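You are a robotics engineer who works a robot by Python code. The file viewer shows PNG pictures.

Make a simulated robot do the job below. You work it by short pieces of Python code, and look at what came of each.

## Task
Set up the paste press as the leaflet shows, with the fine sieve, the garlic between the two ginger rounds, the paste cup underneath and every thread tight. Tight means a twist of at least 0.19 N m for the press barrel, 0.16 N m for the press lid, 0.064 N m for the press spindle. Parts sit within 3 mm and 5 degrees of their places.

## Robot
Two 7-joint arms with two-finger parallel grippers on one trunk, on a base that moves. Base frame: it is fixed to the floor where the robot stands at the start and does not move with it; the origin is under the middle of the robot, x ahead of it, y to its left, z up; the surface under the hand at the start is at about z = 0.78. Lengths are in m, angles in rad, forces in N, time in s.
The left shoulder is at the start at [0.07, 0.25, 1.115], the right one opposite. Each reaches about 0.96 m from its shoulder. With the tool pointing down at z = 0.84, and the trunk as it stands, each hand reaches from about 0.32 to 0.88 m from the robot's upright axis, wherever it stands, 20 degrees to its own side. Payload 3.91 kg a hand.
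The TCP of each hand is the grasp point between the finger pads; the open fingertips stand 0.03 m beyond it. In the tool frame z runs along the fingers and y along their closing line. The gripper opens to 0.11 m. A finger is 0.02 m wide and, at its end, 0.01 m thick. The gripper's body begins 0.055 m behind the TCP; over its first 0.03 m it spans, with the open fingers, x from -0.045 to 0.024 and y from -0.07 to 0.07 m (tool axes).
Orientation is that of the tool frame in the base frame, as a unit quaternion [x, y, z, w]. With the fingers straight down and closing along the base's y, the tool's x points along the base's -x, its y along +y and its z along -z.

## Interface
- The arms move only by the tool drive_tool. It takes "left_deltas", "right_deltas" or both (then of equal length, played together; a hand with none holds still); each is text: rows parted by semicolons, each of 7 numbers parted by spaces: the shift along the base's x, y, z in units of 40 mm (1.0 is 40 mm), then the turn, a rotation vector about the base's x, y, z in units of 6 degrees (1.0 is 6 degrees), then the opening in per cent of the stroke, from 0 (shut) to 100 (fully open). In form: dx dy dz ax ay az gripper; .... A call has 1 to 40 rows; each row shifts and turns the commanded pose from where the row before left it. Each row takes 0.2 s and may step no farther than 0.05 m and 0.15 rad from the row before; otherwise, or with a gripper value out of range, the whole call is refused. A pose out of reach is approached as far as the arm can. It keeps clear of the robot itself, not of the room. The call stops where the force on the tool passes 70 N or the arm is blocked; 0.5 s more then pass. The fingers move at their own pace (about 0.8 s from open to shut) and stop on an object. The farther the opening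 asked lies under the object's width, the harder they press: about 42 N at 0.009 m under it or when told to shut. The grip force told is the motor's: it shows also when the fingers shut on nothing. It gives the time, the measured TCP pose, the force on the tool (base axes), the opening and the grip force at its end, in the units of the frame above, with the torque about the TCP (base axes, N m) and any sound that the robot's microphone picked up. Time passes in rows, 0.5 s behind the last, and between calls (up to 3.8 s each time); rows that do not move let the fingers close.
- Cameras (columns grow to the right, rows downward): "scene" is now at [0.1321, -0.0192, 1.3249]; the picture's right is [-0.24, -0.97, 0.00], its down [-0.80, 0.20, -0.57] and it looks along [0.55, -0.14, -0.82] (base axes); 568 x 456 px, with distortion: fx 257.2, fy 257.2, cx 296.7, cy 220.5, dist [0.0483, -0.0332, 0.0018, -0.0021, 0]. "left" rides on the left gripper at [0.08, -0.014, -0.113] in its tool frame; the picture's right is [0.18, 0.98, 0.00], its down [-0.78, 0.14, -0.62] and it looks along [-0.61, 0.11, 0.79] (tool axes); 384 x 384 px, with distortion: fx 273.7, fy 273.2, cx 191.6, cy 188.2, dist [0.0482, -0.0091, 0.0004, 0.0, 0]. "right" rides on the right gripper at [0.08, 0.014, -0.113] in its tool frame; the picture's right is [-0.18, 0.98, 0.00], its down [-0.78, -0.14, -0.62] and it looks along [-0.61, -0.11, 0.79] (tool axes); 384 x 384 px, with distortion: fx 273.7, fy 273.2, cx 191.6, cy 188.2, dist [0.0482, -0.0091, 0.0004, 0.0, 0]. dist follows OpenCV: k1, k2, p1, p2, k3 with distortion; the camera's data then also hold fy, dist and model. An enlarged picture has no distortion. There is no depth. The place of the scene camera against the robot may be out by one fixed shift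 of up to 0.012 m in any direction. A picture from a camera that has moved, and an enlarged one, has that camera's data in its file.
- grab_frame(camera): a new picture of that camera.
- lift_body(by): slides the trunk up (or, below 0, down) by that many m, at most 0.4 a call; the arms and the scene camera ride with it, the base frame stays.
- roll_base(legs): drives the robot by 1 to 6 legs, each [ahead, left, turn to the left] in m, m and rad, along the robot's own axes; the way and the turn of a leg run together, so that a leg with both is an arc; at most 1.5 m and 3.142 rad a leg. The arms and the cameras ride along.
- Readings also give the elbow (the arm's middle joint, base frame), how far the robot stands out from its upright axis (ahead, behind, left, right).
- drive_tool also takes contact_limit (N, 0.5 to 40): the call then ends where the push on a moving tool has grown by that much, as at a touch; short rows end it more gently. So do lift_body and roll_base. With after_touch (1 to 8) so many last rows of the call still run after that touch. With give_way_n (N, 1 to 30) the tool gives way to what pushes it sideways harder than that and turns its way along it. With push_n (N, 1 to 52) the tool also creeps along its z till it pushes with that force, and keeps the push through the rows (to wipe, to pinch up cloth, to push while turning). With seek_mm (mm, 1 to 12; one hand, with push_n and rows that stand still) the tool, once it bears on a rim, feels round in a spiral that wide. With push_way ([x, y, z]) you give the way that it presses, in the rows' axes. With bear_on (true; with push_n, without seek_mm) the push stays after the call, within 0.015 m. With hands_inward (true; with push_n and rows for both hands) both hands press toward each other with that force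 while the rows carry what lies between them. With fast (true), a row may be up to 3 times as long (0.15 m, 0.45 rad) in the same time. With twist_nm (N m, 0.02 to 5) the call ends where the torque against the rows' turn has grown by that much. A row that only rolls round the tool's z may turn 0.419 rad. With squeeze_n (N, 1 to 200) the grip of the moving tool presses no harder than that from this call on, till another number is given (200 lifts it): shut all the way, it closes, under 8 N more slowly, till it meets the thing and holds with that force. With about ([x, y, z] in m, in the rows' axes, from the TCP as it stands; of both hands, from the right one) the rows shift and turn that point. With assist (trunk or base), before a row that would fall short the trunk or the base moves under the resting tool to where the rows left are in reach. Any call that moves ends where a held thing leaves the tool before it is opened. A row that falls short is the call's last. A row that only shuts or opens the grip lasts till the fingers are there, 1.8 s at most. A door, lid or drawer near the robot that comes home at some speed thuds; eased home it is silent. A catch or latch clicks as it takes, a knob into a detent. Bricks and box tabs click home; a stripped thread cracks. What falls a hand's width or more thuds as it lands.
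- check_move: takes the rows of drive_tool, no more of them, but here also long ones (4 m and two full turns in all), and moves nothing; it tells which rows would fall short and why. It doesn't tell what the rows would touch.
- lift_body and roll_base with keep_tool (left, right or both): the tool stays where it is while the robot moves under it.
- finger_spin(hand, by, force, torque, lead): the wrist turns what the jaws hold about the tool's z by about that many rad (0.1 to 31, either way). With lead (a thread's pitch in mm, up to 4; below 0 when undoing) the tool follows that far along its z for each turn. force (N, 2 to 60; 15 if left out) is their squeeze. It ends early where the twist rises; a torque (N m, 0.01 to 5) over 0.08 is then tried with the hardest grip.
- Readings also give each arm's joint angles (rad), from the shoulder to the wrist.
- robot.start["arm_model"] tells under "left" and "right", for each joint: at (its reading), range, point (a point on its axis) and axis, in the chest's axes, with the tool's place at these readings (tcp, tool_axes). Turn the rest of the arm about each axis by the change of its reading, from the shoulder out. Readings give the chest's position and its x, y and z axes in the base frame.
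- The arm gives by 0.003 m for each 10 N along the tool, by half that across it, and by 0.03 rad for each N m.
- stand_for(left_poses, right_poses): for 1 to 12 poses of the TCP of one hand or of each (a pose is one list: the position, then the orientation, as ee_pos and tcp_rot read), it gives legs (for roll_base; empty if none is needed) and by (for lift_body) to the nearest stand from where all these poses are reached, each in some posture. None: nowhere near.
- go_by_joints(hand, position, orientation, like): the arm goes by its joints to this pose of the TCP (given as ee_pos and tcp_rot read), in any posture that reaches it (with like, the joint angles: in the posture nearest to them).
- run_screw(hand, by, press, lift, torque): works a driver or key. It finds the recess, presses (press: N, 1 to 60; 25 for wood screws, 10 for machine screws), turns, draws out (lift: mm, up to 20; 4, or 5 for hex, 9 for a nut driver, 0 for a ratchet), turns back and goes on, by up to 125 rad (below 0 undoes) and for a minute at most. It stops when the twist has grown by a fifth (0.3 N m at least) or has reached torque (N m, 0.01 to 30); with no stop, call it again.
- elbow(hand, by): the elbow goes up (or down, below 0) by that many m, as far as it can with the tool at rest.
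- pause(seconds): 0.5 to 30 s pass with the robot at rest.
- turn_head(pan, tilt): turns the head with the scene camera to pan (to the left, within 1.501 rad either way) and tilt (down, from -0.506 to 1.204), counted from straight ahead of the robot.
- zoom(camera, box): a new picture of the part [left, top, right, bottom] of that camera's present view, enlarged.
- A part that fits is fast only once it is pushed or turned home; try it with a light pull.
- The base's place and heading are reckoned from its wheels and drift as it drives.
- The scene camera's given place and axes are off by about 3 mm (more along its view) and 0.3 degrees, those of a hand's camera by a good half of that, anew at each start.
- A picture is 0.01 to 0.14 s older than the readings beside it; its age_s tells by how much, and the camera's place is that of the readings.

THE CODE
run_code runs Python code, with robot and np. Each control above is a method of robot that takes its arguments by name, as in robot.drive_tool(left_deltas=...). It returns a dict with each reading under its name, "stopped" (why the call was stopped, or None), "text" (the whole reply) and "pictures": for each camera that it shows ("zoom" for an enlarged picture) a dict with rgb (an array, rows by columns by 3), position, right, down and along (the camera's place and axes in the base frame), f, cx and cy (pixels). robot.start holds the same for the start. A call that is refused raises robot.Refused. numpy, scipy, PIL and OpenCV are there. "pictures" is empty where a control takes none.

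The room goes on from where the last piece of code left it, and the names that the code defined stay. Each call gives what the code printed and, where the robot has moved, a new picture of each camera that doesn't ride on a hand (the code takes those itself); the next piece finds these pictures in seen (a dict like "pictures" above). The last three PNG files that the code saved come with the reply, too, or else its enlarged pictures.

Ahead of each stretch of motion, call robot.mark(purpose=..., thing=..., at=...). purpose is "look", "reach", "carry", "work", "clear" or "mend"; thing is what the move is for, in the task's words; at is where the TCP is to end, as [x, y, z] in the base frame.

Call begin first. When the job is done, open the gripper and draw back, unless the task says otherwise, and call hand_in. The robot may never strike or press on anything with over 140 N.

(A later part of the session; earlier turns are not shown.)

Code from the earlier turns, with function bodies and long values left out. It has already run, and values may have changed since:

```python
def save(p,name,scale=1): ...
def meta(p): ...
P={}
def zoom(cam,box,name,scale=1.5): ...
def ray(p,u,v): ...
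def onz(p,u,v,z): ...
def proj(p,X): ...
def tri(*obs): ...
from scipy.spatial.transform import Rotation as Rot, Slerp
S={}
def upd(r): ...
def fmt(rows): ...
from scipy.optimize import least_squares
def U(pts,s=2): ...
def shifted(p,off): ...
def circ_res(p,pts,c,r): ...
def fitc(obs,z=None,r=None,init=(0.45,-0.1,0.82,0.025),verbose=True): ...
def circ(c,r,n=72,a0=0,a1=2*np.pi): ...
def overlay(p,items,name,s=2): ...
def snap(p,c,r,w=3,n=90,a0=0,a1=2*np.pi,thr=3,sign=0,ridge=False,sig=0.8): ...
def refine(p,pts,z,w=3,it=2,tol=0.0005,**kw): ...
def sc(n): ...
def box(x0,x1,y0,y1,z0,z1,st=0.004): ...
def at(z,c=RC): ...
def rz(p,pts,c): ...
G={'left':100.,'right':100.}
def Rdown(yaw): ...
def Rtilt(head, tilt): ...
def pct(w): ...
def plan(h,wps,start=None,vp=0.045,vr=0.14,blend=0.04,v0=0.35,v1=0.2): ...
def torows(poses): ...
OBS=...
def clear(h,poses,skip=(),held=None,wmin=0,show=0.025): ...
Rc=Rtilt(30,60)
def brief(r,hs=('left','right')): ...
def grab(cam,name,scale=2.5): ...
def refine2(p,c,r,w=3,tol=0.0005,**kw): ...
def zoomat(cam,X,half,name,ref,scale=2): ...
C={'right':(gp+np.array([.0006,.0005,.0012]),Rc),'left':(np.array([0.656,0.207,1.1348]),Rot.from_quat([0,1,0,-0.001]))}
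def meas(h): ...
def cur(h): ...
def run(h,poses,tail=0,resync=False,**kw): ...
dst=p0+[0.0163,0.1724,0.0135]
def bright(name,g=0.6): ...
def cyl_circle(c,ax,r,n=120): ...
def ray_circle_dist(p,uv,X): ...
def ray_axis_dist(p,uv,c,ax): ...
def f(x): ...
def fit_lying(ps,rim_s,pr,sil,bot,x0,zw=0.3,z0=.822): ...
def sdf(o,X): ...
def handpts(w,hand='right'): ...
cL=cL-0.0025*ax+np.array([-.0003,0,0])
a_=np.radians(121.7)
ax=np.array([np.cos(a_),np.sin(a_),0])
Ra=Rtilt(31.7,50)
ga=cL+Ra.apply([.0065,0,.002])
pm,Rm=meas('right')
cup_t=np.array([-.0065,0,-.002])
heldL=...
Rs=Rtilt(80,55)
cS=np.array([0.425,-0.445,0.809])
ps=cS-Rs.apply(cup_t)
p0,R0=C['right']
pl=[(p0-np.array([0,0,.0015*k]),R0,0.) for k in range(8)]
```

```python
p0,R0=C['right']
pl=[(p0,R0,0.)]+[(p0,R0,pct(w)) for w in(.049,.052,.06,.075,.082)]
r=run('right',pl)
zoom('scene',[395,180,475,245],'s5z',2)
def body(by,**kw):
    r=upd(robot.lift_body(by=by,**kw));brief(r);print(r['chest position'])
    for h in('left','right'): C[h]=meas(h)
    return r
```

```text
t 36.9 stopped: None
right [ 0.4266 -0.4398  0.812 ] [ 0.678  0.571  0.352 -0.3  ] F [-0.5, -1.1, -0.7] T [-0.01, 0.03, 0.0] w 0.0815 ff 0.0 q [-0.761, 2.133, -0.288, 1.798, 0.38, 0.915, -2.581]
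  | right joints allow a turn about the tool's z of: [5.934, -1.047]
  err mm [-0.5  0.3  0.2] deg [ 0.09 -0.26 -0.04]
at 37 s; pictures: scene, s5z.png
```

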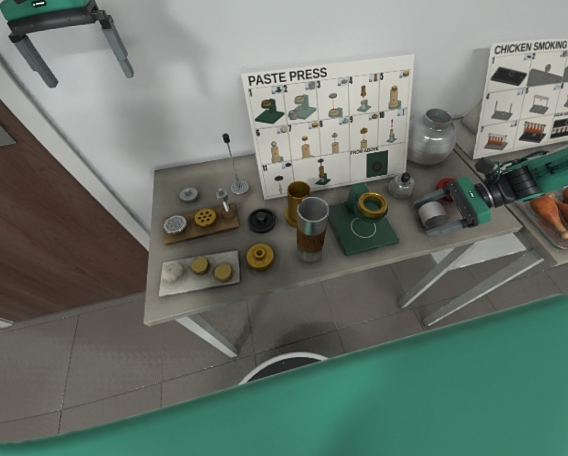

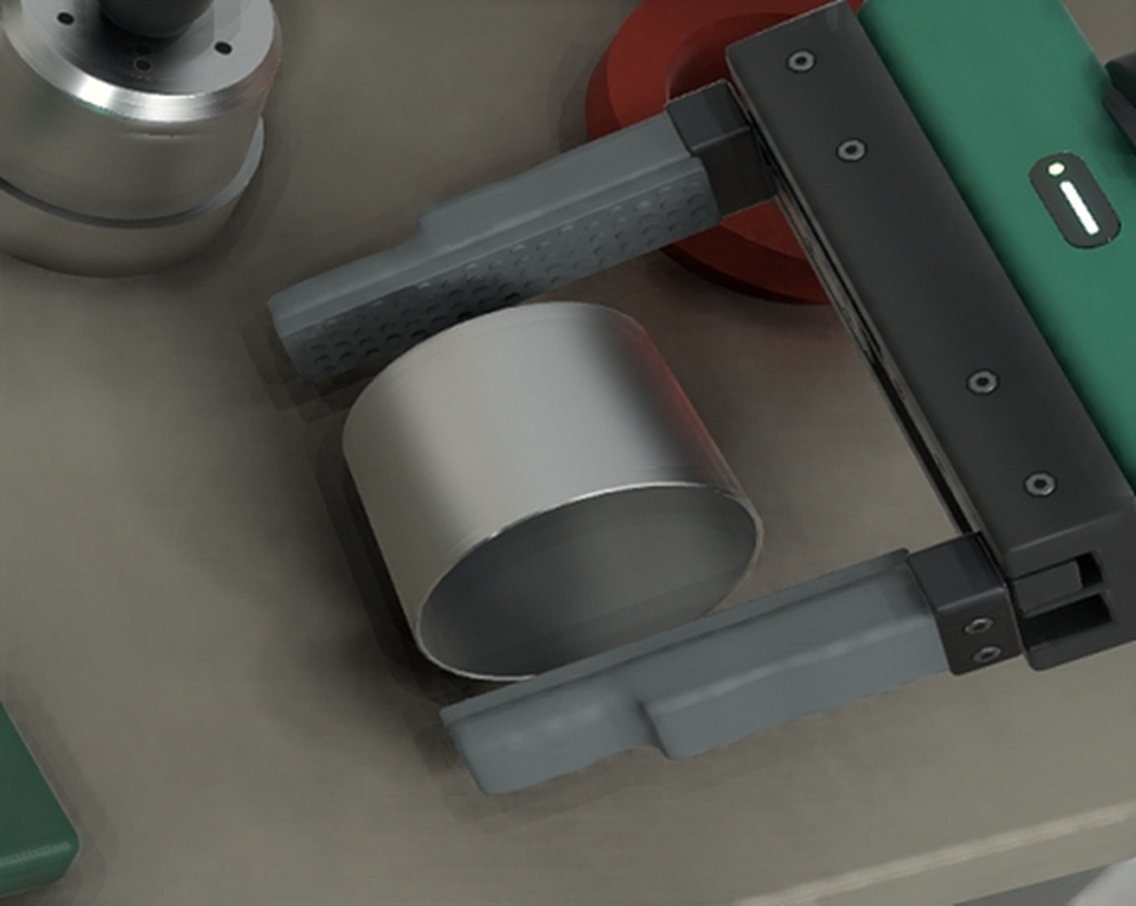

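```python
robot.mark(purpose='mend',thing='paste cup',at=[0.427,-0.44,0.932])
body(0.12)
P['s6']=robot.grab_frame(camera='scene')['pictures']['scene']
a=zoomat('scene',(.425,-.445,.809),28,'s6c',sc('s6'))
grab('right','r9');a=zoomat('right',(.425,-.445,.809),55,'r9c',P['r9'])
```

```text
t 38.9 stopped: None
left [0.6559 0.207  1.2543] [-0.001  1.     0.001 -0.001] F [-0.2, 0.4, 0.0] T [0.0, 0.0, -0.01] w 0.1099 ff 0.0 q [1.705, 0.557, -1.213, 1.377, 1.606, -2.012, 0.85]
right [ 0.4275 -0.4409  0.9325] [ 0.678  0.571  0.352 -0.3  ] F [-0.3, -0.3, 0.9] T [-0.02, -0.05, -0.01] w 0.0815 ff 0.1 q [-0.759, 2.135, -0.29, 1.799, 0.382, 0.915, -2.585]
[0.0058, -0.0024, 1.2344]
at 39 s; pictures: scene, s6c.png, r9.png, r9c.png
```

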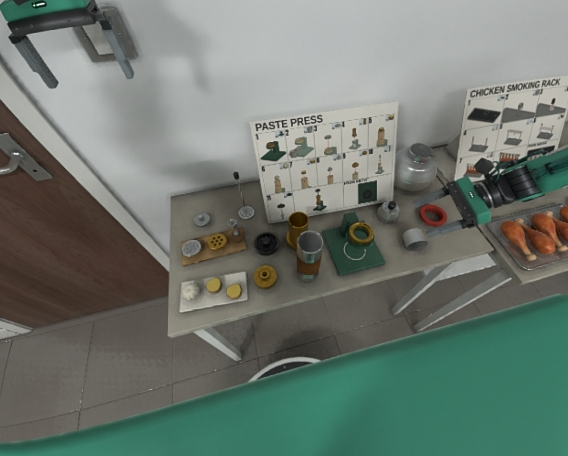

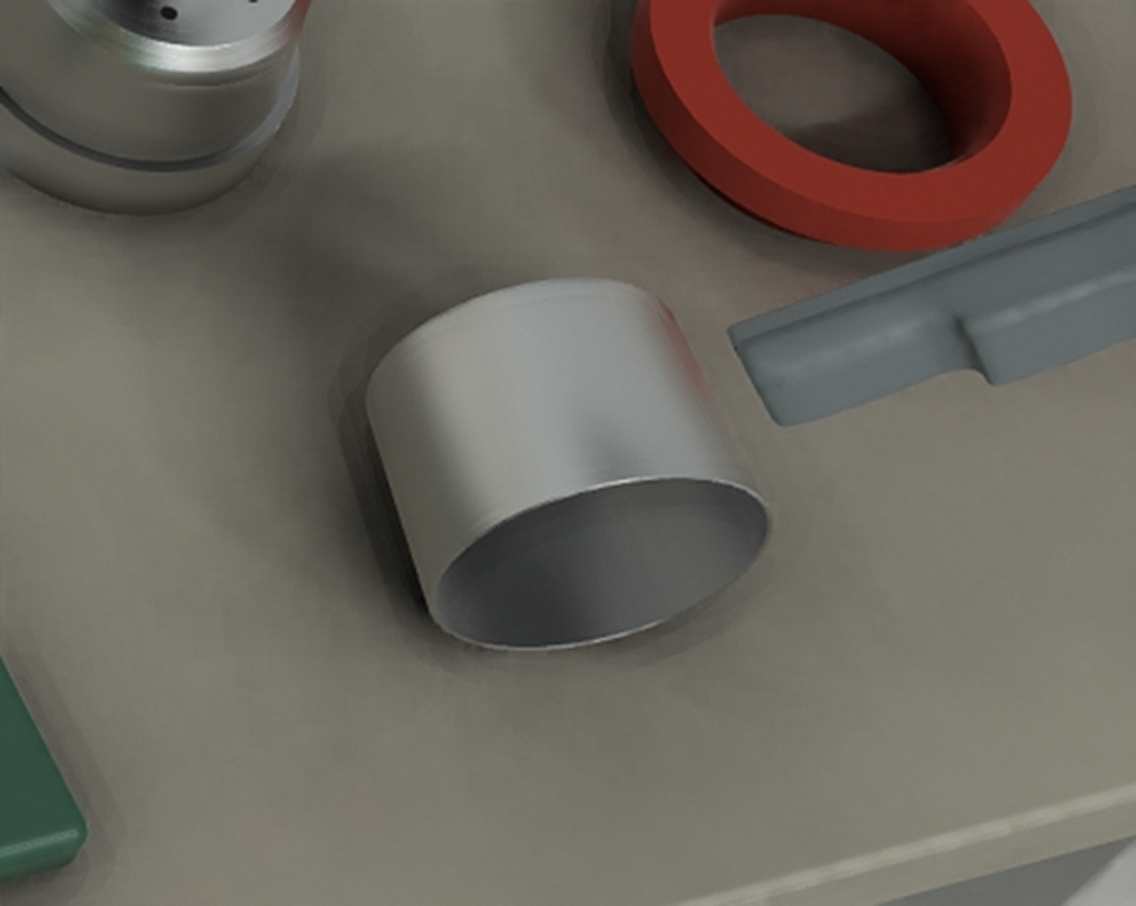

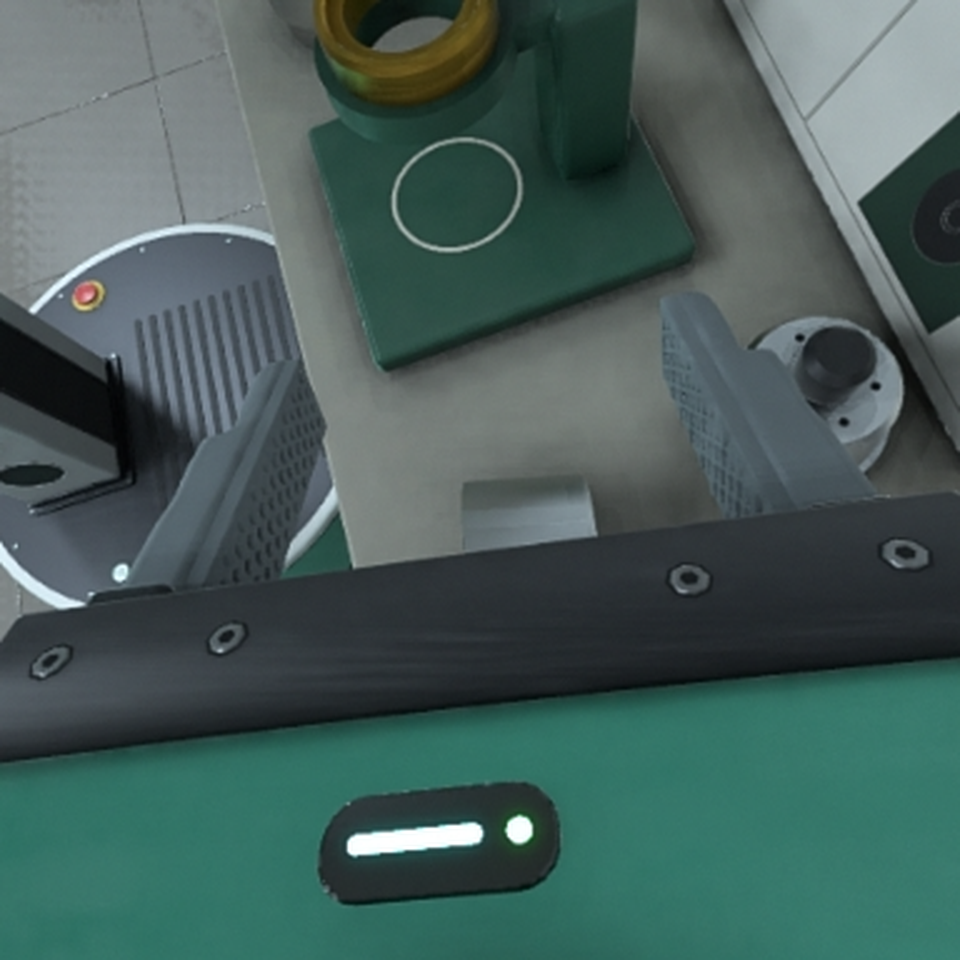

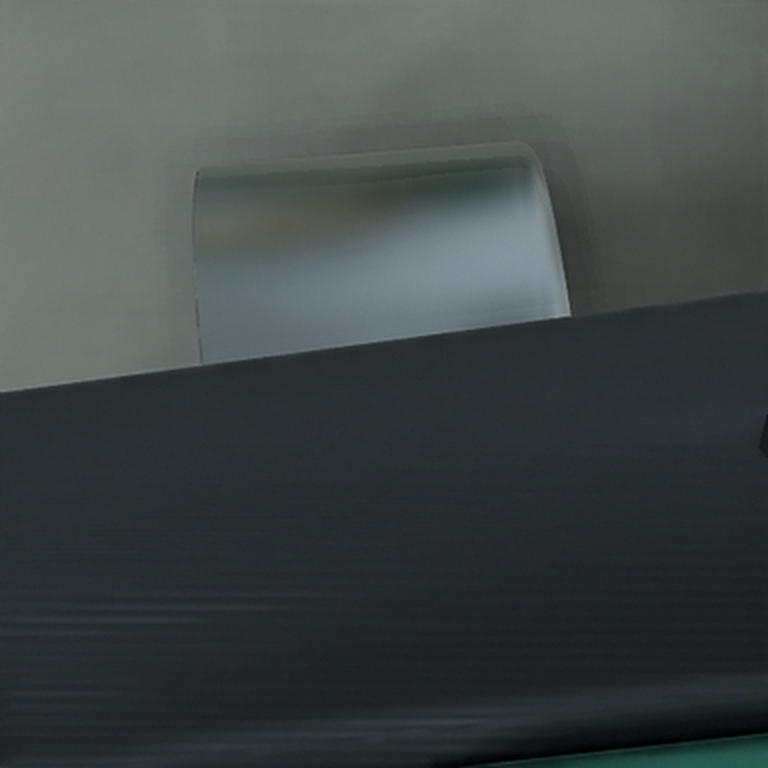

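```python
x=fit_lying(sc('s6c'),U([(433,610),(455,555),(540,503),(660,477),(745,487),(770,520),(740,572),(650,627),(540,649),(465,642)]),P['r9c'],U([(200,168),(360,155),(520,142)]),U([(545,170),(560,240),(570,310)]),[.425,-.445,np.radians(172),.808],z0=.8085)
cL=np.array([x[0],x[1],x[3]]);m=np.array([np.cos(x[2]),np.sin(x[2]),0]);OBS['cup']=('L',cL,m,.029,.022)
Z=np.array([0,0,1.]);t=np.radians(60)
zt=-np.sin(t)*Z-np.cos(t)*m;xt=-np.cos(t)*Z+np.sin(t)*m
Rg=Rot.from_matrix(np.stack([xt,np.cross(zt,xt),zt],1))
gq=cL+0.005*m-0.014*zt
pl1=plan('right',[(gq-0.075*zt,Rg,pct(.085),.02),(gq-0.05*zt,Rg,pct(.085))]);clear('right',pl1)
pl2=plan('right',[(gq,Rg,pct(.072))],start=pl1[-1]);clear('right',pl2)
up=np.array([.405,-.43,.93])
pl3=plan('right',[(gq+[0,0,.08],Rg,None),(up,Rc,None)],start=pl2[-1]);clear('right',pl3,skip=['cup'])
print(np.degrees((Rg*C['right'][1].inv()).as_rotvec()),np.degrees((Rc*Rg.inv()).as_rotvec()))
print(robot.check_move(right_deltas=fmt(torows(pl1)+torows(pl2)))['text'])
print(robot.check_move(right_deltas=fmt(torows(pl1[::2]+pl2[-1:])+torows(pl3[::2]+pl3[-1:])))['text'])
```

```text
[ 0.4265 -0.4429  2.9374  0.8063] 168.29933844779535 [ 0.47  0.81  0.18  0.69  1.12  0.23  0.02  1.42  1.66  1.59  1.06  0.47
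 -0.11  0.61  1.19  1.32 -0.65]
rows 17 clear: {'cup': (np.float64(21.7), 16, 'tip')}
rows 3 clear: {'table': (np.float64(7.5), 2, 'tip'), 'cup': (np.float64(7.0), 2, 'tip')}
rows 22 clear: {'table': (np.float64(15.4), 0, 'tip')}
[-76.28827834 -52.38352661  70.15007689] [ 108.80971938   17.52525299 -102.99460766]
right hand would fall short: row 14, 15, 16 (row 14: joint 2, 7 at its end (1 is at the shoulder); short by 0.004 m and 0.122 rad; another posture of the arm reaches the last pose; with assist the robot looks for a place from which the rows are in reach)
right hand would fall short: row 7, 8, 9, 10, 11 (row 7: joint 2, 7 at its end (1 is at the shoulder); short by 0.004 m and 0.122 rad; another posture of the arm reaches the last pose; with assist the robot looks for a place from which the rows are in reach)
at 39 s; pictures: scene
```

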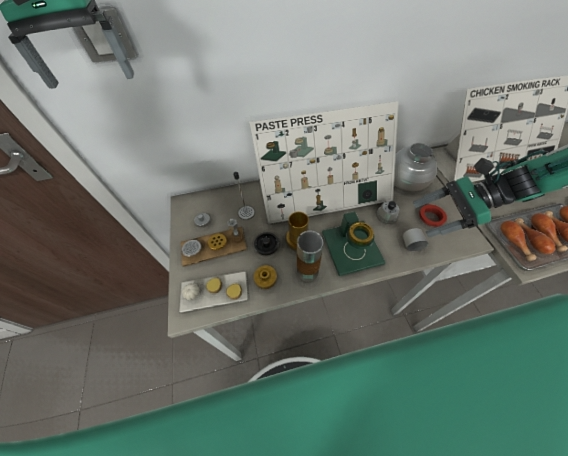

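```python
AM=robot.start['arm_model']
def chest(): return np.array(S['chest position'],float),np.array(S['chest axes'],float).T
def fk(h,q,all=False):
    M=AM[h];R=np.eye(3);t=np.zeros(3);pts=[]
    for i in range(7):
        a=np.array(M['axis'][i]);a=a/np.linalg.norm(a);pt=np.array(M['point'][i]);pts.append(R@pt+t)
        Ri=Rot.from_rotvec(a*(q[i]-M['at'][i])).as_matrix();t=t+R@(pt-Ri@pt);R=R@Ri
    c,A=chest();p=c+A@(R@np.array(M['tcp'])+t);Rt=Rot.from_matrix(A@R@np.array(M['tool_axes']).T)
    return (p,Rt,[c+A@x for x in pts]) if all else (p,Rt)
def ik(h,p,R,q0,w=0.003,fix=None):
    lo,hi=np.array(AM[h]['range']).T;q0=np.clip(q0,lo+1e-3,hi-1e-3)
    def f(q):
        a,b,pts=fk(h,q,True);e=[a-p,0.2*(b*R.inv()).as_rotvec(),w*(q-q0)*0.1]
        if fix is not None: e.append([0.3*(pts[3][2]-fix)])
        return np.concatenate(e)
    s=least_squares(f,q0,bounds=(lo,hi));return s.x,np.linalg.norm(s.fun[:6])
q=np.array(S['right_joint angles']);print(fk('right',q,True)[0],S['right_ee_pos'],S['right_elbow'],fk('right',q,True)[2][3])
for name,(pp,RR) in dict(now=C['right'],grasp=(gq,Rg),final=(dst,Rc)).items():
  print(name)
  for q0 in ([1.5,1.5,-1.6,2.2,-1,1,-2.2],[1.5,1.5,-1.6,2.2,1.5,-1,1]):
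    for ez in(0.95,1.05,1.15,1.25,1.35):
        qq,e=ik('right',pp,RR,np.array(q0,float),fix=ez);print('  ',ez,np.round(qq,2),round(e,4),np.round(fk('right',qq,True)[2][3],2))
```

```text
[ 0.42438408 -0.44134976  0.93445001] [0.4275, -0.4409, 0.9325] [0.2279, -0.5899, 1.3717] [ 0.2288375  -0.59371725  1.37266555]
now
   0.95 [-0.15  0.76  0.4   1.79 -1.37  1.71 -1.31] 0.0 [ 0.05 -0.53  0.95]
   1.05 [-0.31  1.07  0.24  1.79 -1.11  1.37 -1.42] 0.0 [ 0.03 -0.61  1.05]
   1.15 [ 2.08  1.63 -2.57  1.81 -0.61  0.97 -1.76] 0.0071 [ 0.07 -0.65  1.21]
   1.25 [-0.46  1.65 -0.13  1.79 -0.43  0.93 -1.91] 0.0 [ 0.1  -0.65  1.25]
   1.35 [-0.72  2.02 -0.22  1.79  0.19  0.88 -2.42] 0.0 [ 0.2  -0.61  1.35]
   0.95 [-0.15  0.76  0.4   1.79  1.77 -1.71  1.83] 0.0 [ 0.05 -0.53  0.95]
   1.05 [-0.31  1.07  0.24  1.79  2.03 -1.37  1.72] 0.0 [ 0.03 -0.61  1.05]
   1.15 [-0.46  1.35  0.13  1.79  2.32 -1.12  1.54] 0.0 [ 0.05 -0.64  1.15]
   1.25 [-0.46  1.65 -0.13  1.79  2.71 -0.93  1.24] 0.0 [ 0.1  -0.65  1.25]
   1.35 [-0.52  1.78 -0.17  1.81  2.86 -0.87  1.12] 0.0085 [ 0.13 -0.64  1.29]
grasp
   0.95 [-0.42  0.7   0.14  2.18 -2.69  1.24 -2.62] 0.0 [-0.04 -0.51  0.95]
   1.05 [-0.45  1.07 -0.07  2.18 -2.67  1.07 -2.24] 0.0 [ 0.01 -0.6   1.05]
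   1.15 [-0.13  1.39 -0.58  2.18 -2.73  0.91 -1.85] 0.0 [ 0.08 -0.64  1.15]
   1.25 [ 1.7   1.39 -2.57  2.18 -2.84  0.8  -1.47] 0.0007 [ 0.16 -0.64  1.23]
   1.35 [ 1.71  1.38 -2.57  2.18 -2.82  0.81 -1.48] 0.0039 [ 0.16 -0.64  1.23]
   0.95 [-0.42  0.7   0.14  2.18  0.45 -1.24  0.52] 0.0 [-0.04 -0.51  0.95]
   1.05 [-0.45  1.07 -0.07  2.18  0.47 -1.07  0.9 ] 0.0 [ 0.01 -0.6   1.05]
   1.15 [-0.13  1.39 -0.58  2.18  0.41 -0.91  1.29] 0.0 [ 0.08 -0.64  1.15]
   1.25 [ 1.7   1.39 -2.57  2.18  0.3  -0.8   1.67] 0.0007 [ 0.16 -0.64  1.23]
   1.35 [ 1.71  1.38 -2.57  2.18  0.33 -0.81  1.66] 0.0039 [ 0.16 -0.64  1.23]
final
   0.95 [-0.43  0.81 -0.21  2.18  0.46 -0.44 -3.  ] 0.0038 [-0.03 -0.54  0.97]
   1.05 [-0.21  1.12 -0.59  2.18 -0.18 -0.37 -2.13] 0.0 [ 0.05 -0.61  1.05]
   1.15 [ 0.98  1.26 -1.99  2.18 -0.79 -0.61 -1.22] 0.0 [ 0.18 -0.63  1.15]
   1.25 [ 1.46  1.12 -2.57  2.18 -0.87 -0.76 -0.98] 0.0038 [ 0.25 -0.61  1.2 ]
   1.35 [ 1.49  1.14 -2.57  2.19 -0.84 -0.72 -1.  ] 0.0103 [ 0.25 -0.61  1.2 ]
   0.95 [-0.31  1.02 -0.5   2.16  2.86  0.36  1.  ] 0.0155 [ 0.02 -0.59  1.02]
   1.05 [-0.17  1.14 -0.65  2.18  2.86  0.37  1.12] 0.0015 [ 0.06 -0.61  1.06]
   1.15 [ 0.98  1.26 -1.99  2.18  2.35  0.61  1.92] 0.0 [ 0.18 -0.63  1.15]
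   1.25 [ 1.46  1.12 -2.57  2.18  2.28  0.76  2.16] 0.0038 [ 0.25 -0.61  1.2 ]
   1.35 [ 1.49  1.14 -2.57  2.19  2.31  0.72  2.14] 0.0103 [ 0.25 -0.61  1.2 ]
at 39 s; pictures: none, as the robot has not moved
```

```python
p0,R0=C['right']
for nm,Rm_ in dict(a=Rtilt(110,10),b=Rtilt(100,0),c=Rtilt(90,5),d=Rtilt(130,15)).items():
    pl1=plan('right',[(np.array([.42,-.445,.925]),Rm_,None,.1),(gq-0.075*zt,Rg,pct(.085),.03),(gq-0.05*zt,Rg,pct(.085))])
    print(nm,len(pl1),robot.check_move(right_deltas=fmt(torows(pl1)+torows(pl2)))['text'])
    clear('right',pl1)
```

```text
a 19 right hand would fall short: row 21 (row 21: joint 1, 5 at its end (1 is at the shoulder); short by 0.013 m and 0.0 rad; another posture of the arm reaches the last pose; with assist the robot looks for a place from which the rows are in reach)
rows 18 clear: {'cup': (np.float64(21.7), 17, 'tip')}
b 19 right hand would fall short: row 21 (row 21: joint 1, 5 at its end (1 is at the shoulder); short by 0.013 m and 0.0 rad; another posture of the arm reaches the last pose; with assist the robot looks for a place from which the rows are in reach)
rows 18 clear: {'cup': (np.float64(21.7), 17, 'tip')}
c 20 right hand would fall short: row 22 (row 22: joint 1, 5 at its end (1 is at the shoulder); short by 0.013 m and 0.0 rad; another posture of the arm reaches the last pose; with assist the robot looks for a place from which the rows are in reach)
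rows 19 clear: {'cup': (np.float64(21.7), 18, 'tip')}
d 18 every row is in reach
rows 17 clear: {'cup': (np.float64(21.7), 16, 'tip')}
at 39 s; pictures: scene
```

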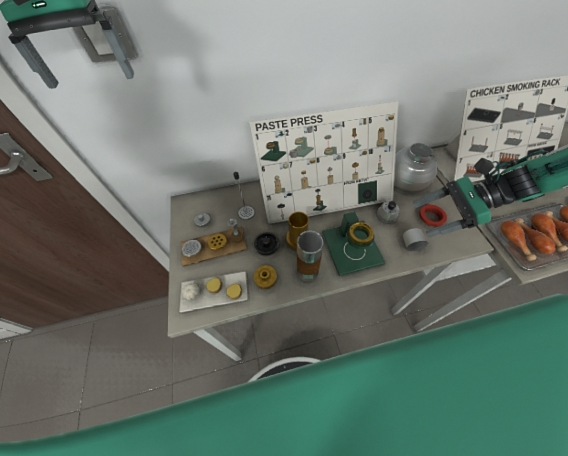

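```python
t=np.radians(62);zt=-np.sin(t)*Z-np.cos(t)*m;xt=-np.cos(t)*Z+np.sin(t)*m
Rg=Rot.from_matrix(np.stack([xt,np.cross(zt,xt),zt],1));cL[2]=0.8075;gq=cL+0.004*m-0.014*zt
pre=gq-0.08*zt
qa,e=ik('right',pre,Rg,np.array([-.4,1.25,-.25,2.2,-2.7,1,-2.1]),fix=1.12);print(np.round(qa,2),e)
def jsweep(h,q0,q1,g,n=20):
    out=[fk(h,q0+(q1-q0)*t)+(g,) for t in np.linspace(0,1,n)];print([np.round(o[0],3).tolist() for o in out[::3]]);return out
q=np.array(S['right_joint angles']);clear('right',jsweep('right',q,qa,G['right']),show=.06)
qg,e=ik('right',gq,Rg,qa);print(np.round(qg,2),e)
qb,e=ik('right',gq+[0,0,.09],Rg,qa);print(np.round(qb,2),e)
Rc=Rtilt(30,62);pf=np.array([.375,-.40,.90])
qc,e=ik('right',pf,Rc,np.array([0.,1.25,-.8,2.2,-.4,-.4,-1.8]),fix=1.12);print(np.round(qc,2),e)
clear('right',jsweep('right',qb,qc,53),skip=['cup'],show=.06)
```

```text
[-0.73  1.21  0.25  2.38 -2.54  1.14 -2.15] 8.181584045227739e-07
[[0.424, -0.441, 0.934], [0.35, -0.404, 0.914], [0.296, -0.388, 0.893], [0.27, -0.386, 0.869], [0.278, -0.392, 0.848], [0.314, -0.405, 0.845], [0.364, -0.425, 0.873]]
rows 19 clear: {'plate': (np.float64(48.5), 15, 'tip'), 'table': (np.float64(36.8), 15, 'tip'), 'cup': (np.float64(32.5), 17, 'tip')}
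[-0.42  1.06 -0.07  2.17 -2.62  1.1  -2.28] 4.0168394409147246e-07
[-0.56  1.31  0.16  2.32 -2.43  1.14 -2.13] 3.6925613374806976e-07
[ 1.86  1.99 -2.57  2.25 -1.35  0.09 -0.85] 0.011855087755088197
[[0.416, -0.441, 0.91], [0.424, -0.383, 0.905], [0.414, -0.368, 0.908], [0.399, -0.382, 0.914], [0.384, -0.405, 0.921], [0.372, -0.42, 0.923], [0.37, -0.414, 0.914]]
rows 19 clear: {'collar': (np.float64(24.2), 4, 'tip'), 'ring': (np.float64(24.9), 5, 'tip')}
at 39 s; pictures: none, as the robot has not moved
```

```python
def joints(h,p,R,like):
    r=upd(robot.go_by_joints(hand=h,position=list(map(float,p)),orientation=list(map(float,R.as_quat())),like=list(map(float,like))));brief(r,(h,));print(r[h+'_elbow'])
    pm,Rm=meas(h);print('  err mm',np.round(1000*(pm-p),1),'deg',np.round(np.degrees((Rm*R.inv()).as_rotvec()),2));C[h]=(0.5*(np.array(p)+pm),R);return r
robot.mark(purpose='mend',thing='paste cup',at=list(map(float,gq)))
joints('right',pre,Rg,qa)
grab('right','r10');a=zoomat('right',cL,60,'r10c',P['r10'])
overlay(a,[cyl_circle(cL+.022*m,m,.0287),cyl_circle(cL-.022*m,m,.0287)],'o1.png')
```

```text
t 43.3 stopped: None
right [ 0.379  -0.4333  0.8896] [ 0.097  0.966 -0.024  0.238] F [0.1, 0.1, -0.1] T [-0.02, -0.01, -0.02] w 0.0815 ff 0.1 q [-0.763, 1.225, 0.281, 2.381, -2.524, 1.126, -2.149]
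[-0.0074, -0.6269, 1.1275]
  err mm [-0.3 -0.2 -0.9] deg [0.05 0.31 0.23]
at 43 s; pictures: scene, r10.png, r10c.png, o1.png
```

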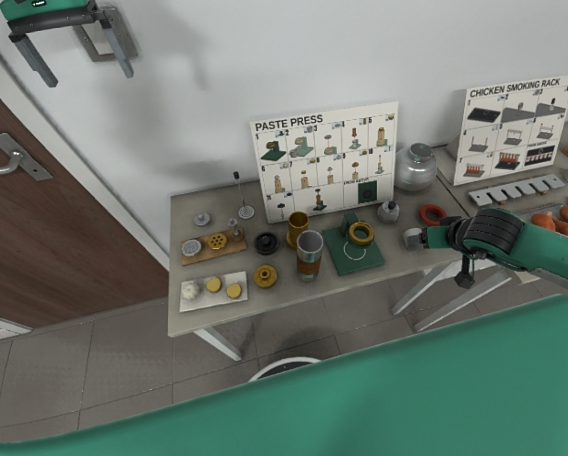

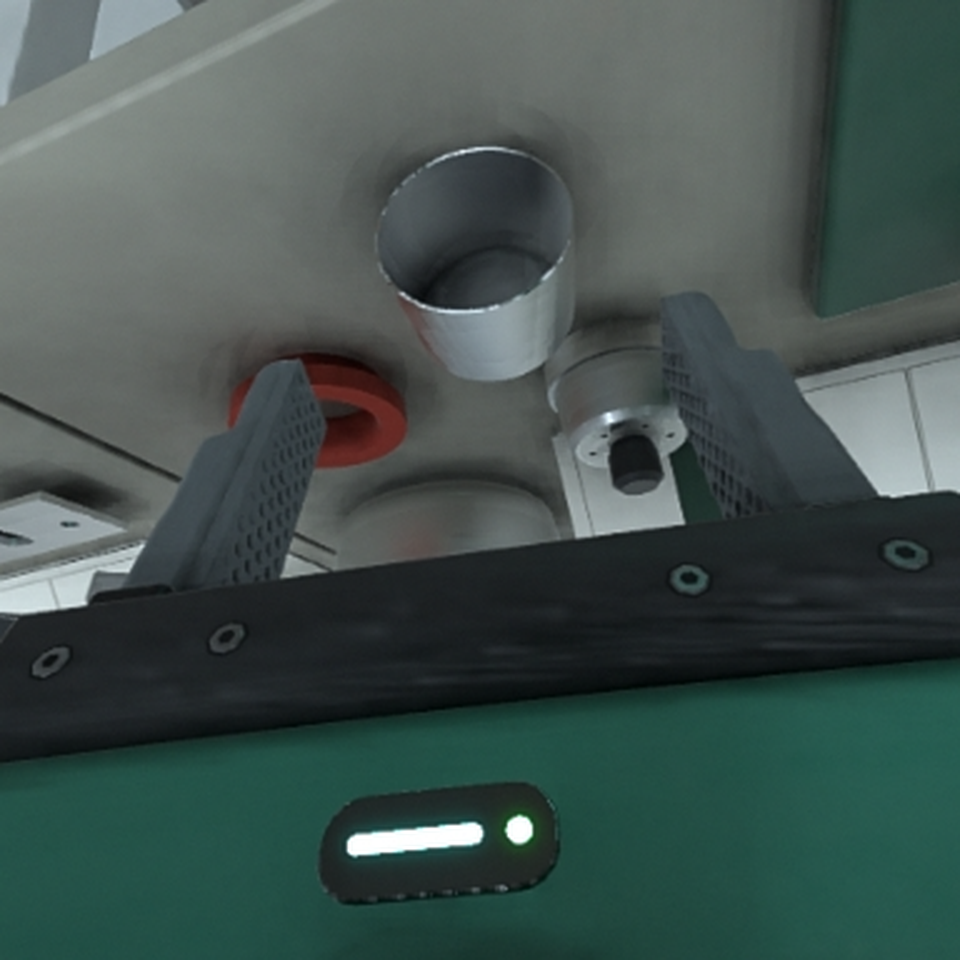

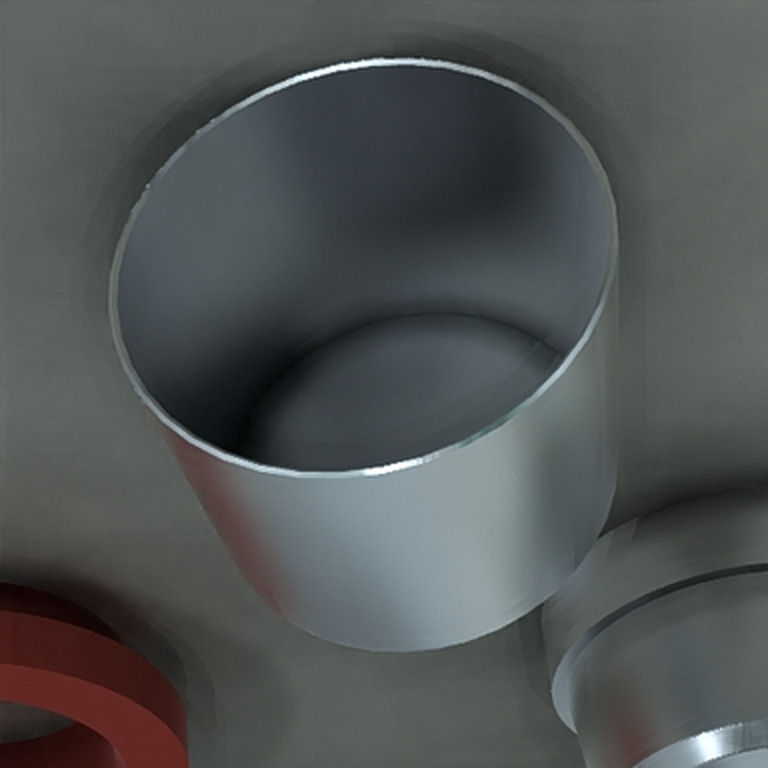

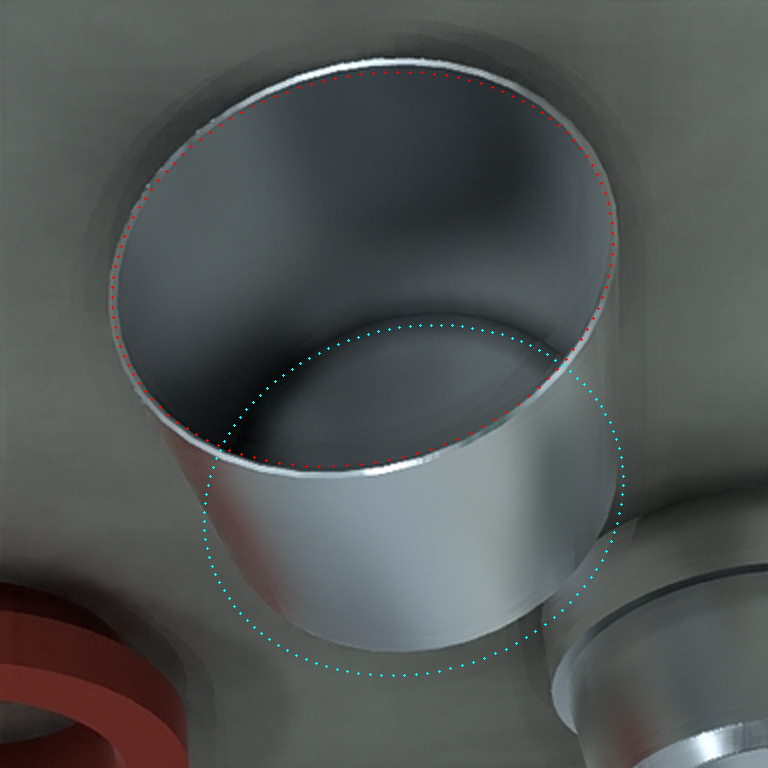

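```python
rim10=U([(400,61),(500,80),(580,145),(615,235),(595,320),(520,405),(420,462),(320,474),(220,455),(145,400),(113,305),(145,195),(215,120),(300,77)])
bot10=U([(290,618),(340,643),(400,652),(470,638),(540,606),(595,555),(615,500)])
rim6=U([(433,610),(455,555),(540,503),(660,477),(745,487),(770,520),(740,572),(650,627),(540,649),(465,642)])
bot6=U([(368,400),(400,345),(480,297),(570,279),(640,287)])
def axv(a,e): return np.array([np.cos(a)*np.cos(e),np.sin(a)*np.cos(e),np.sin(e)])
def planeres(p,pts,c,ax,r):
    out=[]
    for uv in pts:
        o,d=ray(p,*uv);X=o+d*((c-o)@ax)/(d@ax);out.append(np.linalg.norm(X-c)-r)
    return out
def f(x):
    ax=axv(x[3],x[4]);c=x[:3];o=x[7:10]
    return planeres(P['r10c'],rim10,c+.022*ax,ax,x[5])+planeres(P['r10c'],bot10,c-.021*ax,ax,x[6])+list(.4*np.array(planeres(shifted(sc('s6c'),o),rim6,c+.022*ax,ax,x[5])+planeres(shifted(sc('s6c'),o),bot6,c-.021*ax,ax,x[6])))+list(.15*o)
s=least_squares(f,[*cL,np.radians(168.3),0.03,.0285,.027,0,0,0],x_scale=[.001]*3+[.02]*2+[.001]*5);print(np.round(s.x,4),np.degrees(s.x[3:5]),1000*np.std(s.fun))
x=s.x;a3=axv(x[3],x[4]);overlay(P['r10c'],[cyl_circle(x[:3]+.022*a3,a3,x[5]),cyl_circle(x[:3]-.021*a3,a3,x[6])],'o1.png')
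overlay(P['r2c'],[circ((.4245,-.4397,.8238),x[5]),circ((.4245,-.4397,.7808),x[6])],'o2.png')
```

```text
[ 4.2560e-01 -4.4190e-01  8.0730e-01  2.9701e+00  5.1300e-02  2.8600e-02
  2.7000e-02  3.0000e-04 -2.0000e-04  6.0000e-04] [170.17573245   2.93899282] 0.22657019145082902
at 43 s; pictures: o1.png, o2.png
```

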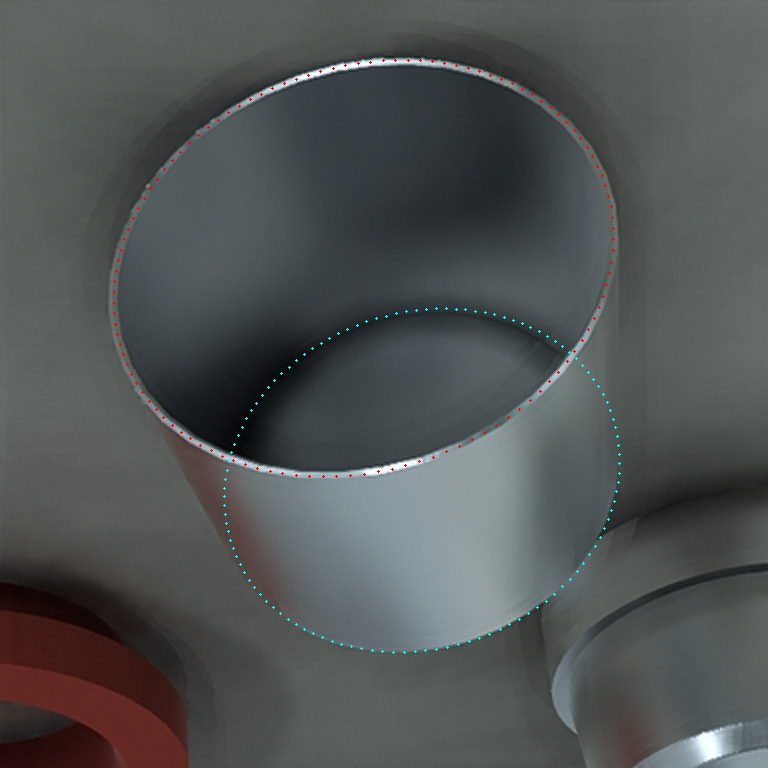

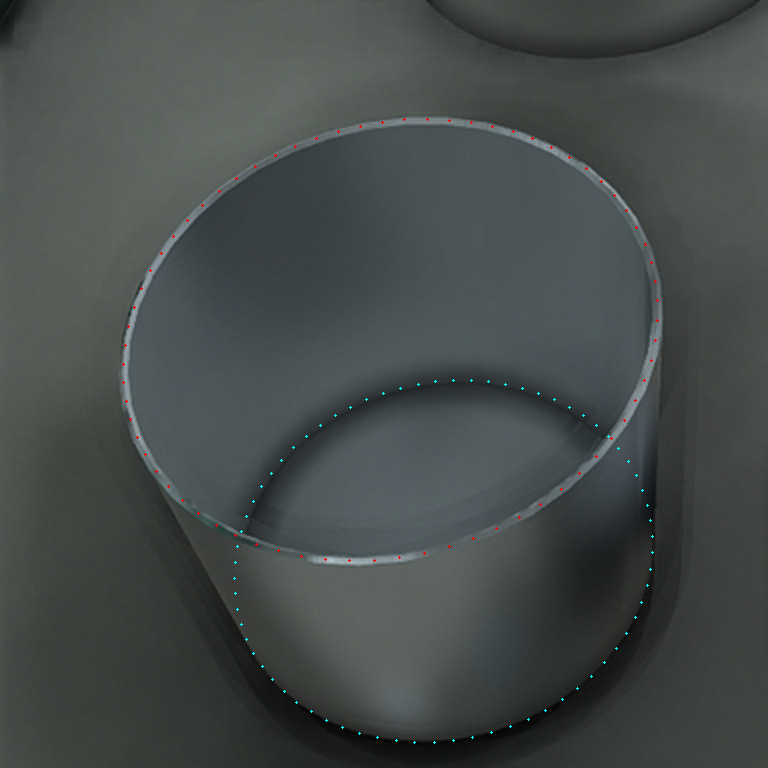

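```python
cL=x[:3].copy();n3=np.cross(np.cross(a3,Z),a3);n3/=np.linalg.norm(n3)
t=np.radians(62);zt=-np.sin(t)*n3-np.cos(t)*a3;xt=-np.cos(t)*n3+np.sin(t)*a3
Rg=Rot.from_matrix(np.stack([xt,np.cross(zt,xt),zt],1));gq=cL+0.001*a3-0.014*zt
OBS['cup']=('L',cL,a3,.029,.022)
pl=plan('right',[(gq,Rg,pct(.072))],vp=.02);clear('right',pl)
print(robot.check_move(right_deltas=fmt(torows(pl)))['text'])
pl+=[pl[-1],(gq,Rg,0.)]
run('right',pl,tail=2,squeeze_n=28)
grab('right','r11')
```

```text
rows 6 clear: {'table': (np.float64(8.7), 5, 'tip'), 'cup': (np.float64(7.0), 5, 'tip')}
every row is in reach
t 46.5 stopped: None
right [ 0.4183 -0.4409  0.8198] [ 0.084  0.972 -0.017  0.218] F [-0.5, -0.3, -0.1] T [0.0, 0.04, 0.02] w 0.0556 ff 25.3 q [-0.367, 1.197, -0.164, 2.157, -2.536, 1.045, -2.218]
  | right joints allow a turn about the tool's z of: [6.283, -1.047]
  err mm [-0.5 -0.2 -0.3] deg [ 0.17 -0.24 -0.01]
at 47 s; pictures: scene, r11.png
```

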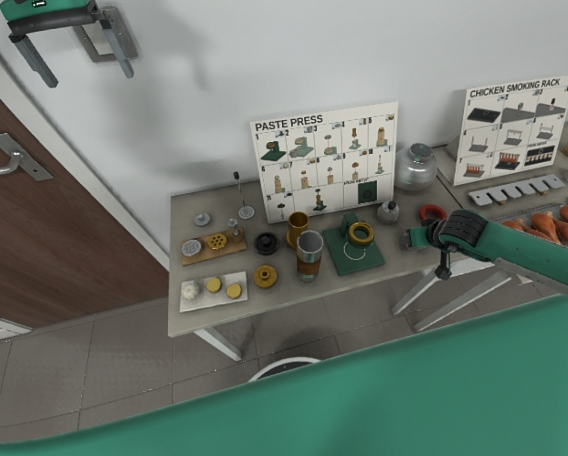

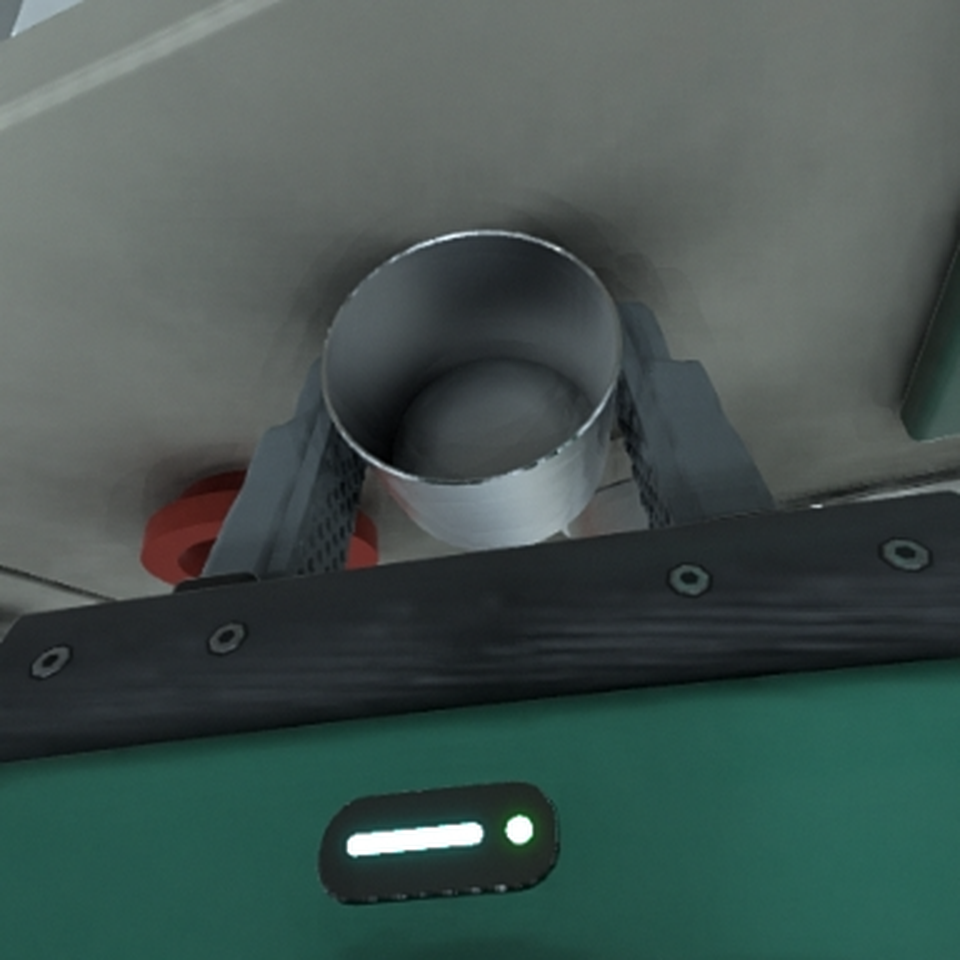

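```python
Rc=Rtilt(30,62);zc=Rc.apply([0,0,1]);hd=np.array([np.cos(np.radians(30)),np.sin(np.radians(30)),0])
cup_t=Rg.inv().apply(cL-gq);a_t=Rg.inv().apply(a3);print(cup_t,Rc.apply(a_t))
heldC=np.concatenate([cyl_circle(cup_t+s*a_t,a_t,r,40) for s,r in((.022,.029),(0,.028),(-.022,.027))])
dst=at(0.7935+0.022)-Rc.apply(cup_t);preI=dst-0.08*hd+[0,0,.035]
p0,R0=C['right']
for nm,Rm_ in dict(direct=Rot.from_rotvec(0.5*(Rc*R0.inv()).as_rotvec())*R0,v=Rtilt(100,25),w=Rtilt(110,5)).items():
    pl=plan('right',[(p0+[-.01,0,.06],R0,None,.04),(np.array([.39,-.41,.90]),Rm_,None,.1),(preI,Rc,None)])
    print(nm,len(pl),robot.check_move(right_deltas=fmt(torows(pl)))['text'])
    clear('right',pl,skip=['cup'],held=heldC,wmin=.056,show=.04)
for ez in(1.0,1.05,1.1,1.15):
    qq,e=ik('right',preI,Rc,np.array([0.,1.25,-.8,2.2,-.4,-.4,-1.8]),fix=ez);print(ez,np.round(qq,2),round(e,4),np.round(ik('right',dst,Rc,qq)[0],2))
```

```text
[-8.82947593e-04  1.54141052e-17  1.44694716e-02] [-2.40106798e-17 -1.03011367e-17  1.00000000e+00]
direct 23 every row is in reach
rows 22 clear: {'plate': (np.float64(34.5), 21, 'held'), 'collar': (np.float64(14.0), 21, 'held'), 'ring': (np.float64(19.0), 21, 'held'), 'table': (np.float64(7.1), 0, 'held')}
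v 24 every row is in reach
rows 23 clear: {'plate': (np.float64(34.5), 22, 'held'), 'collar': (np.float64(14.0), 22, 'held'), 'ring': (np.float64(19.0), 22, 'held'), 'table': (np.float64(7.1), 0, 'held')}
w 24 every row is in reach
rows 23 clear: {'plate': (np.float64(34.5), 22, 'held'), 'collar': (np.float64(14.0), 22, 'held'), 'ring': (np.float64(19.0), 22, 'held'), 'table': (np.float64(7.1), 0, 'held')}
1.0 [-0.8   0.88  0.04  2.3   0.48 -0.27 -3.  ] 0.0079 [-0.43  0.84 -0.23  2.15  0.47 -0.35 -3.  ]
1.05 [-0.82  0.93  0.05  2.3   0.52 -0.24 -3.  ] 0.0012 [-0.43  0.84 -0.23  2.15  0.47 -0.35 -3.  ]
1.1 [-0.82  1.12 -0.05  2.29 -0.32 -0.21 -2.07] 0.0 [-0.3   1.05 -0.49  2.15 -0.14 -0.31 -2.23]
1.15 [-0.71  1.35 -0.29  2.29 -0.94 -0.36 -1.34] 0.0 [-0.1   1.17 -0.76  2.15 -0.5  -0.36 -1.77]
at 47 s; pictures: scene
```

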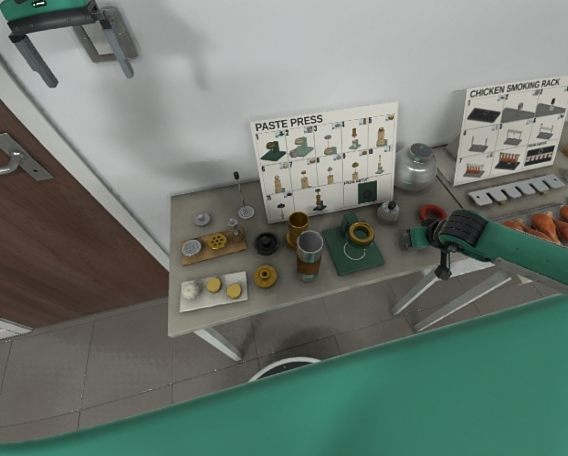

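```python
preI=dst-0.092*hd+[0,0,.03]
Rm_=Rot.from_rotvec(0.55*(Rc*R0.inv()).as_rotvec())*R0
pl=plan('right',[(p0+[-.01,0,.06],R0,None,.04),(np.array([.38,-.41,.90]),Rm_,None,.1),(preI,Rc,None)],vp=.035,vr=.13)
print(len(pl),robot.check_move(right_deltas=fmt(torows(pl)))['text']);clear('right',pl,skip=['cup'],held=heldC,wmin=.056,show=.04)
robot.mark(purpose='mend',thing='paste cup',at=list(map(float,preI)))
run('right',pl)
grab('right','r12');zoom('scene',[310,215,420,305],'s7z',2)
```

```text
25 every row is in reach
rows 24 clear: {'plate': (np.float64(29.5), 23, 'held'), 'collar': (np.float64(26.0), 23, 'held'), 'ring': (np.float64(31.0), 23, 'held'), 'table': (np.float64(5.3), 0, 'held')}
t 51.9 stopped: None
right [ 0.35   -0.3188  0.8528] [ 0.828  0.221  0.497 -0.134] F [-1.0, -0.6, -1.1] T [0.01, -0.01, 0.01] w 0.0556 ff 24.5 q [-0.703, 0.258, 0.368, 2.292, -1.944, 0.824, -0.901]
  | right joints allow a turn about the tool's z of: [2.618, -3.316]
  err mm [-1.1  0.4 -0.3] deg [ 0.1   0.08 -0.03]
at 52 s; pictures: scene, r12.png, s7z.png
```

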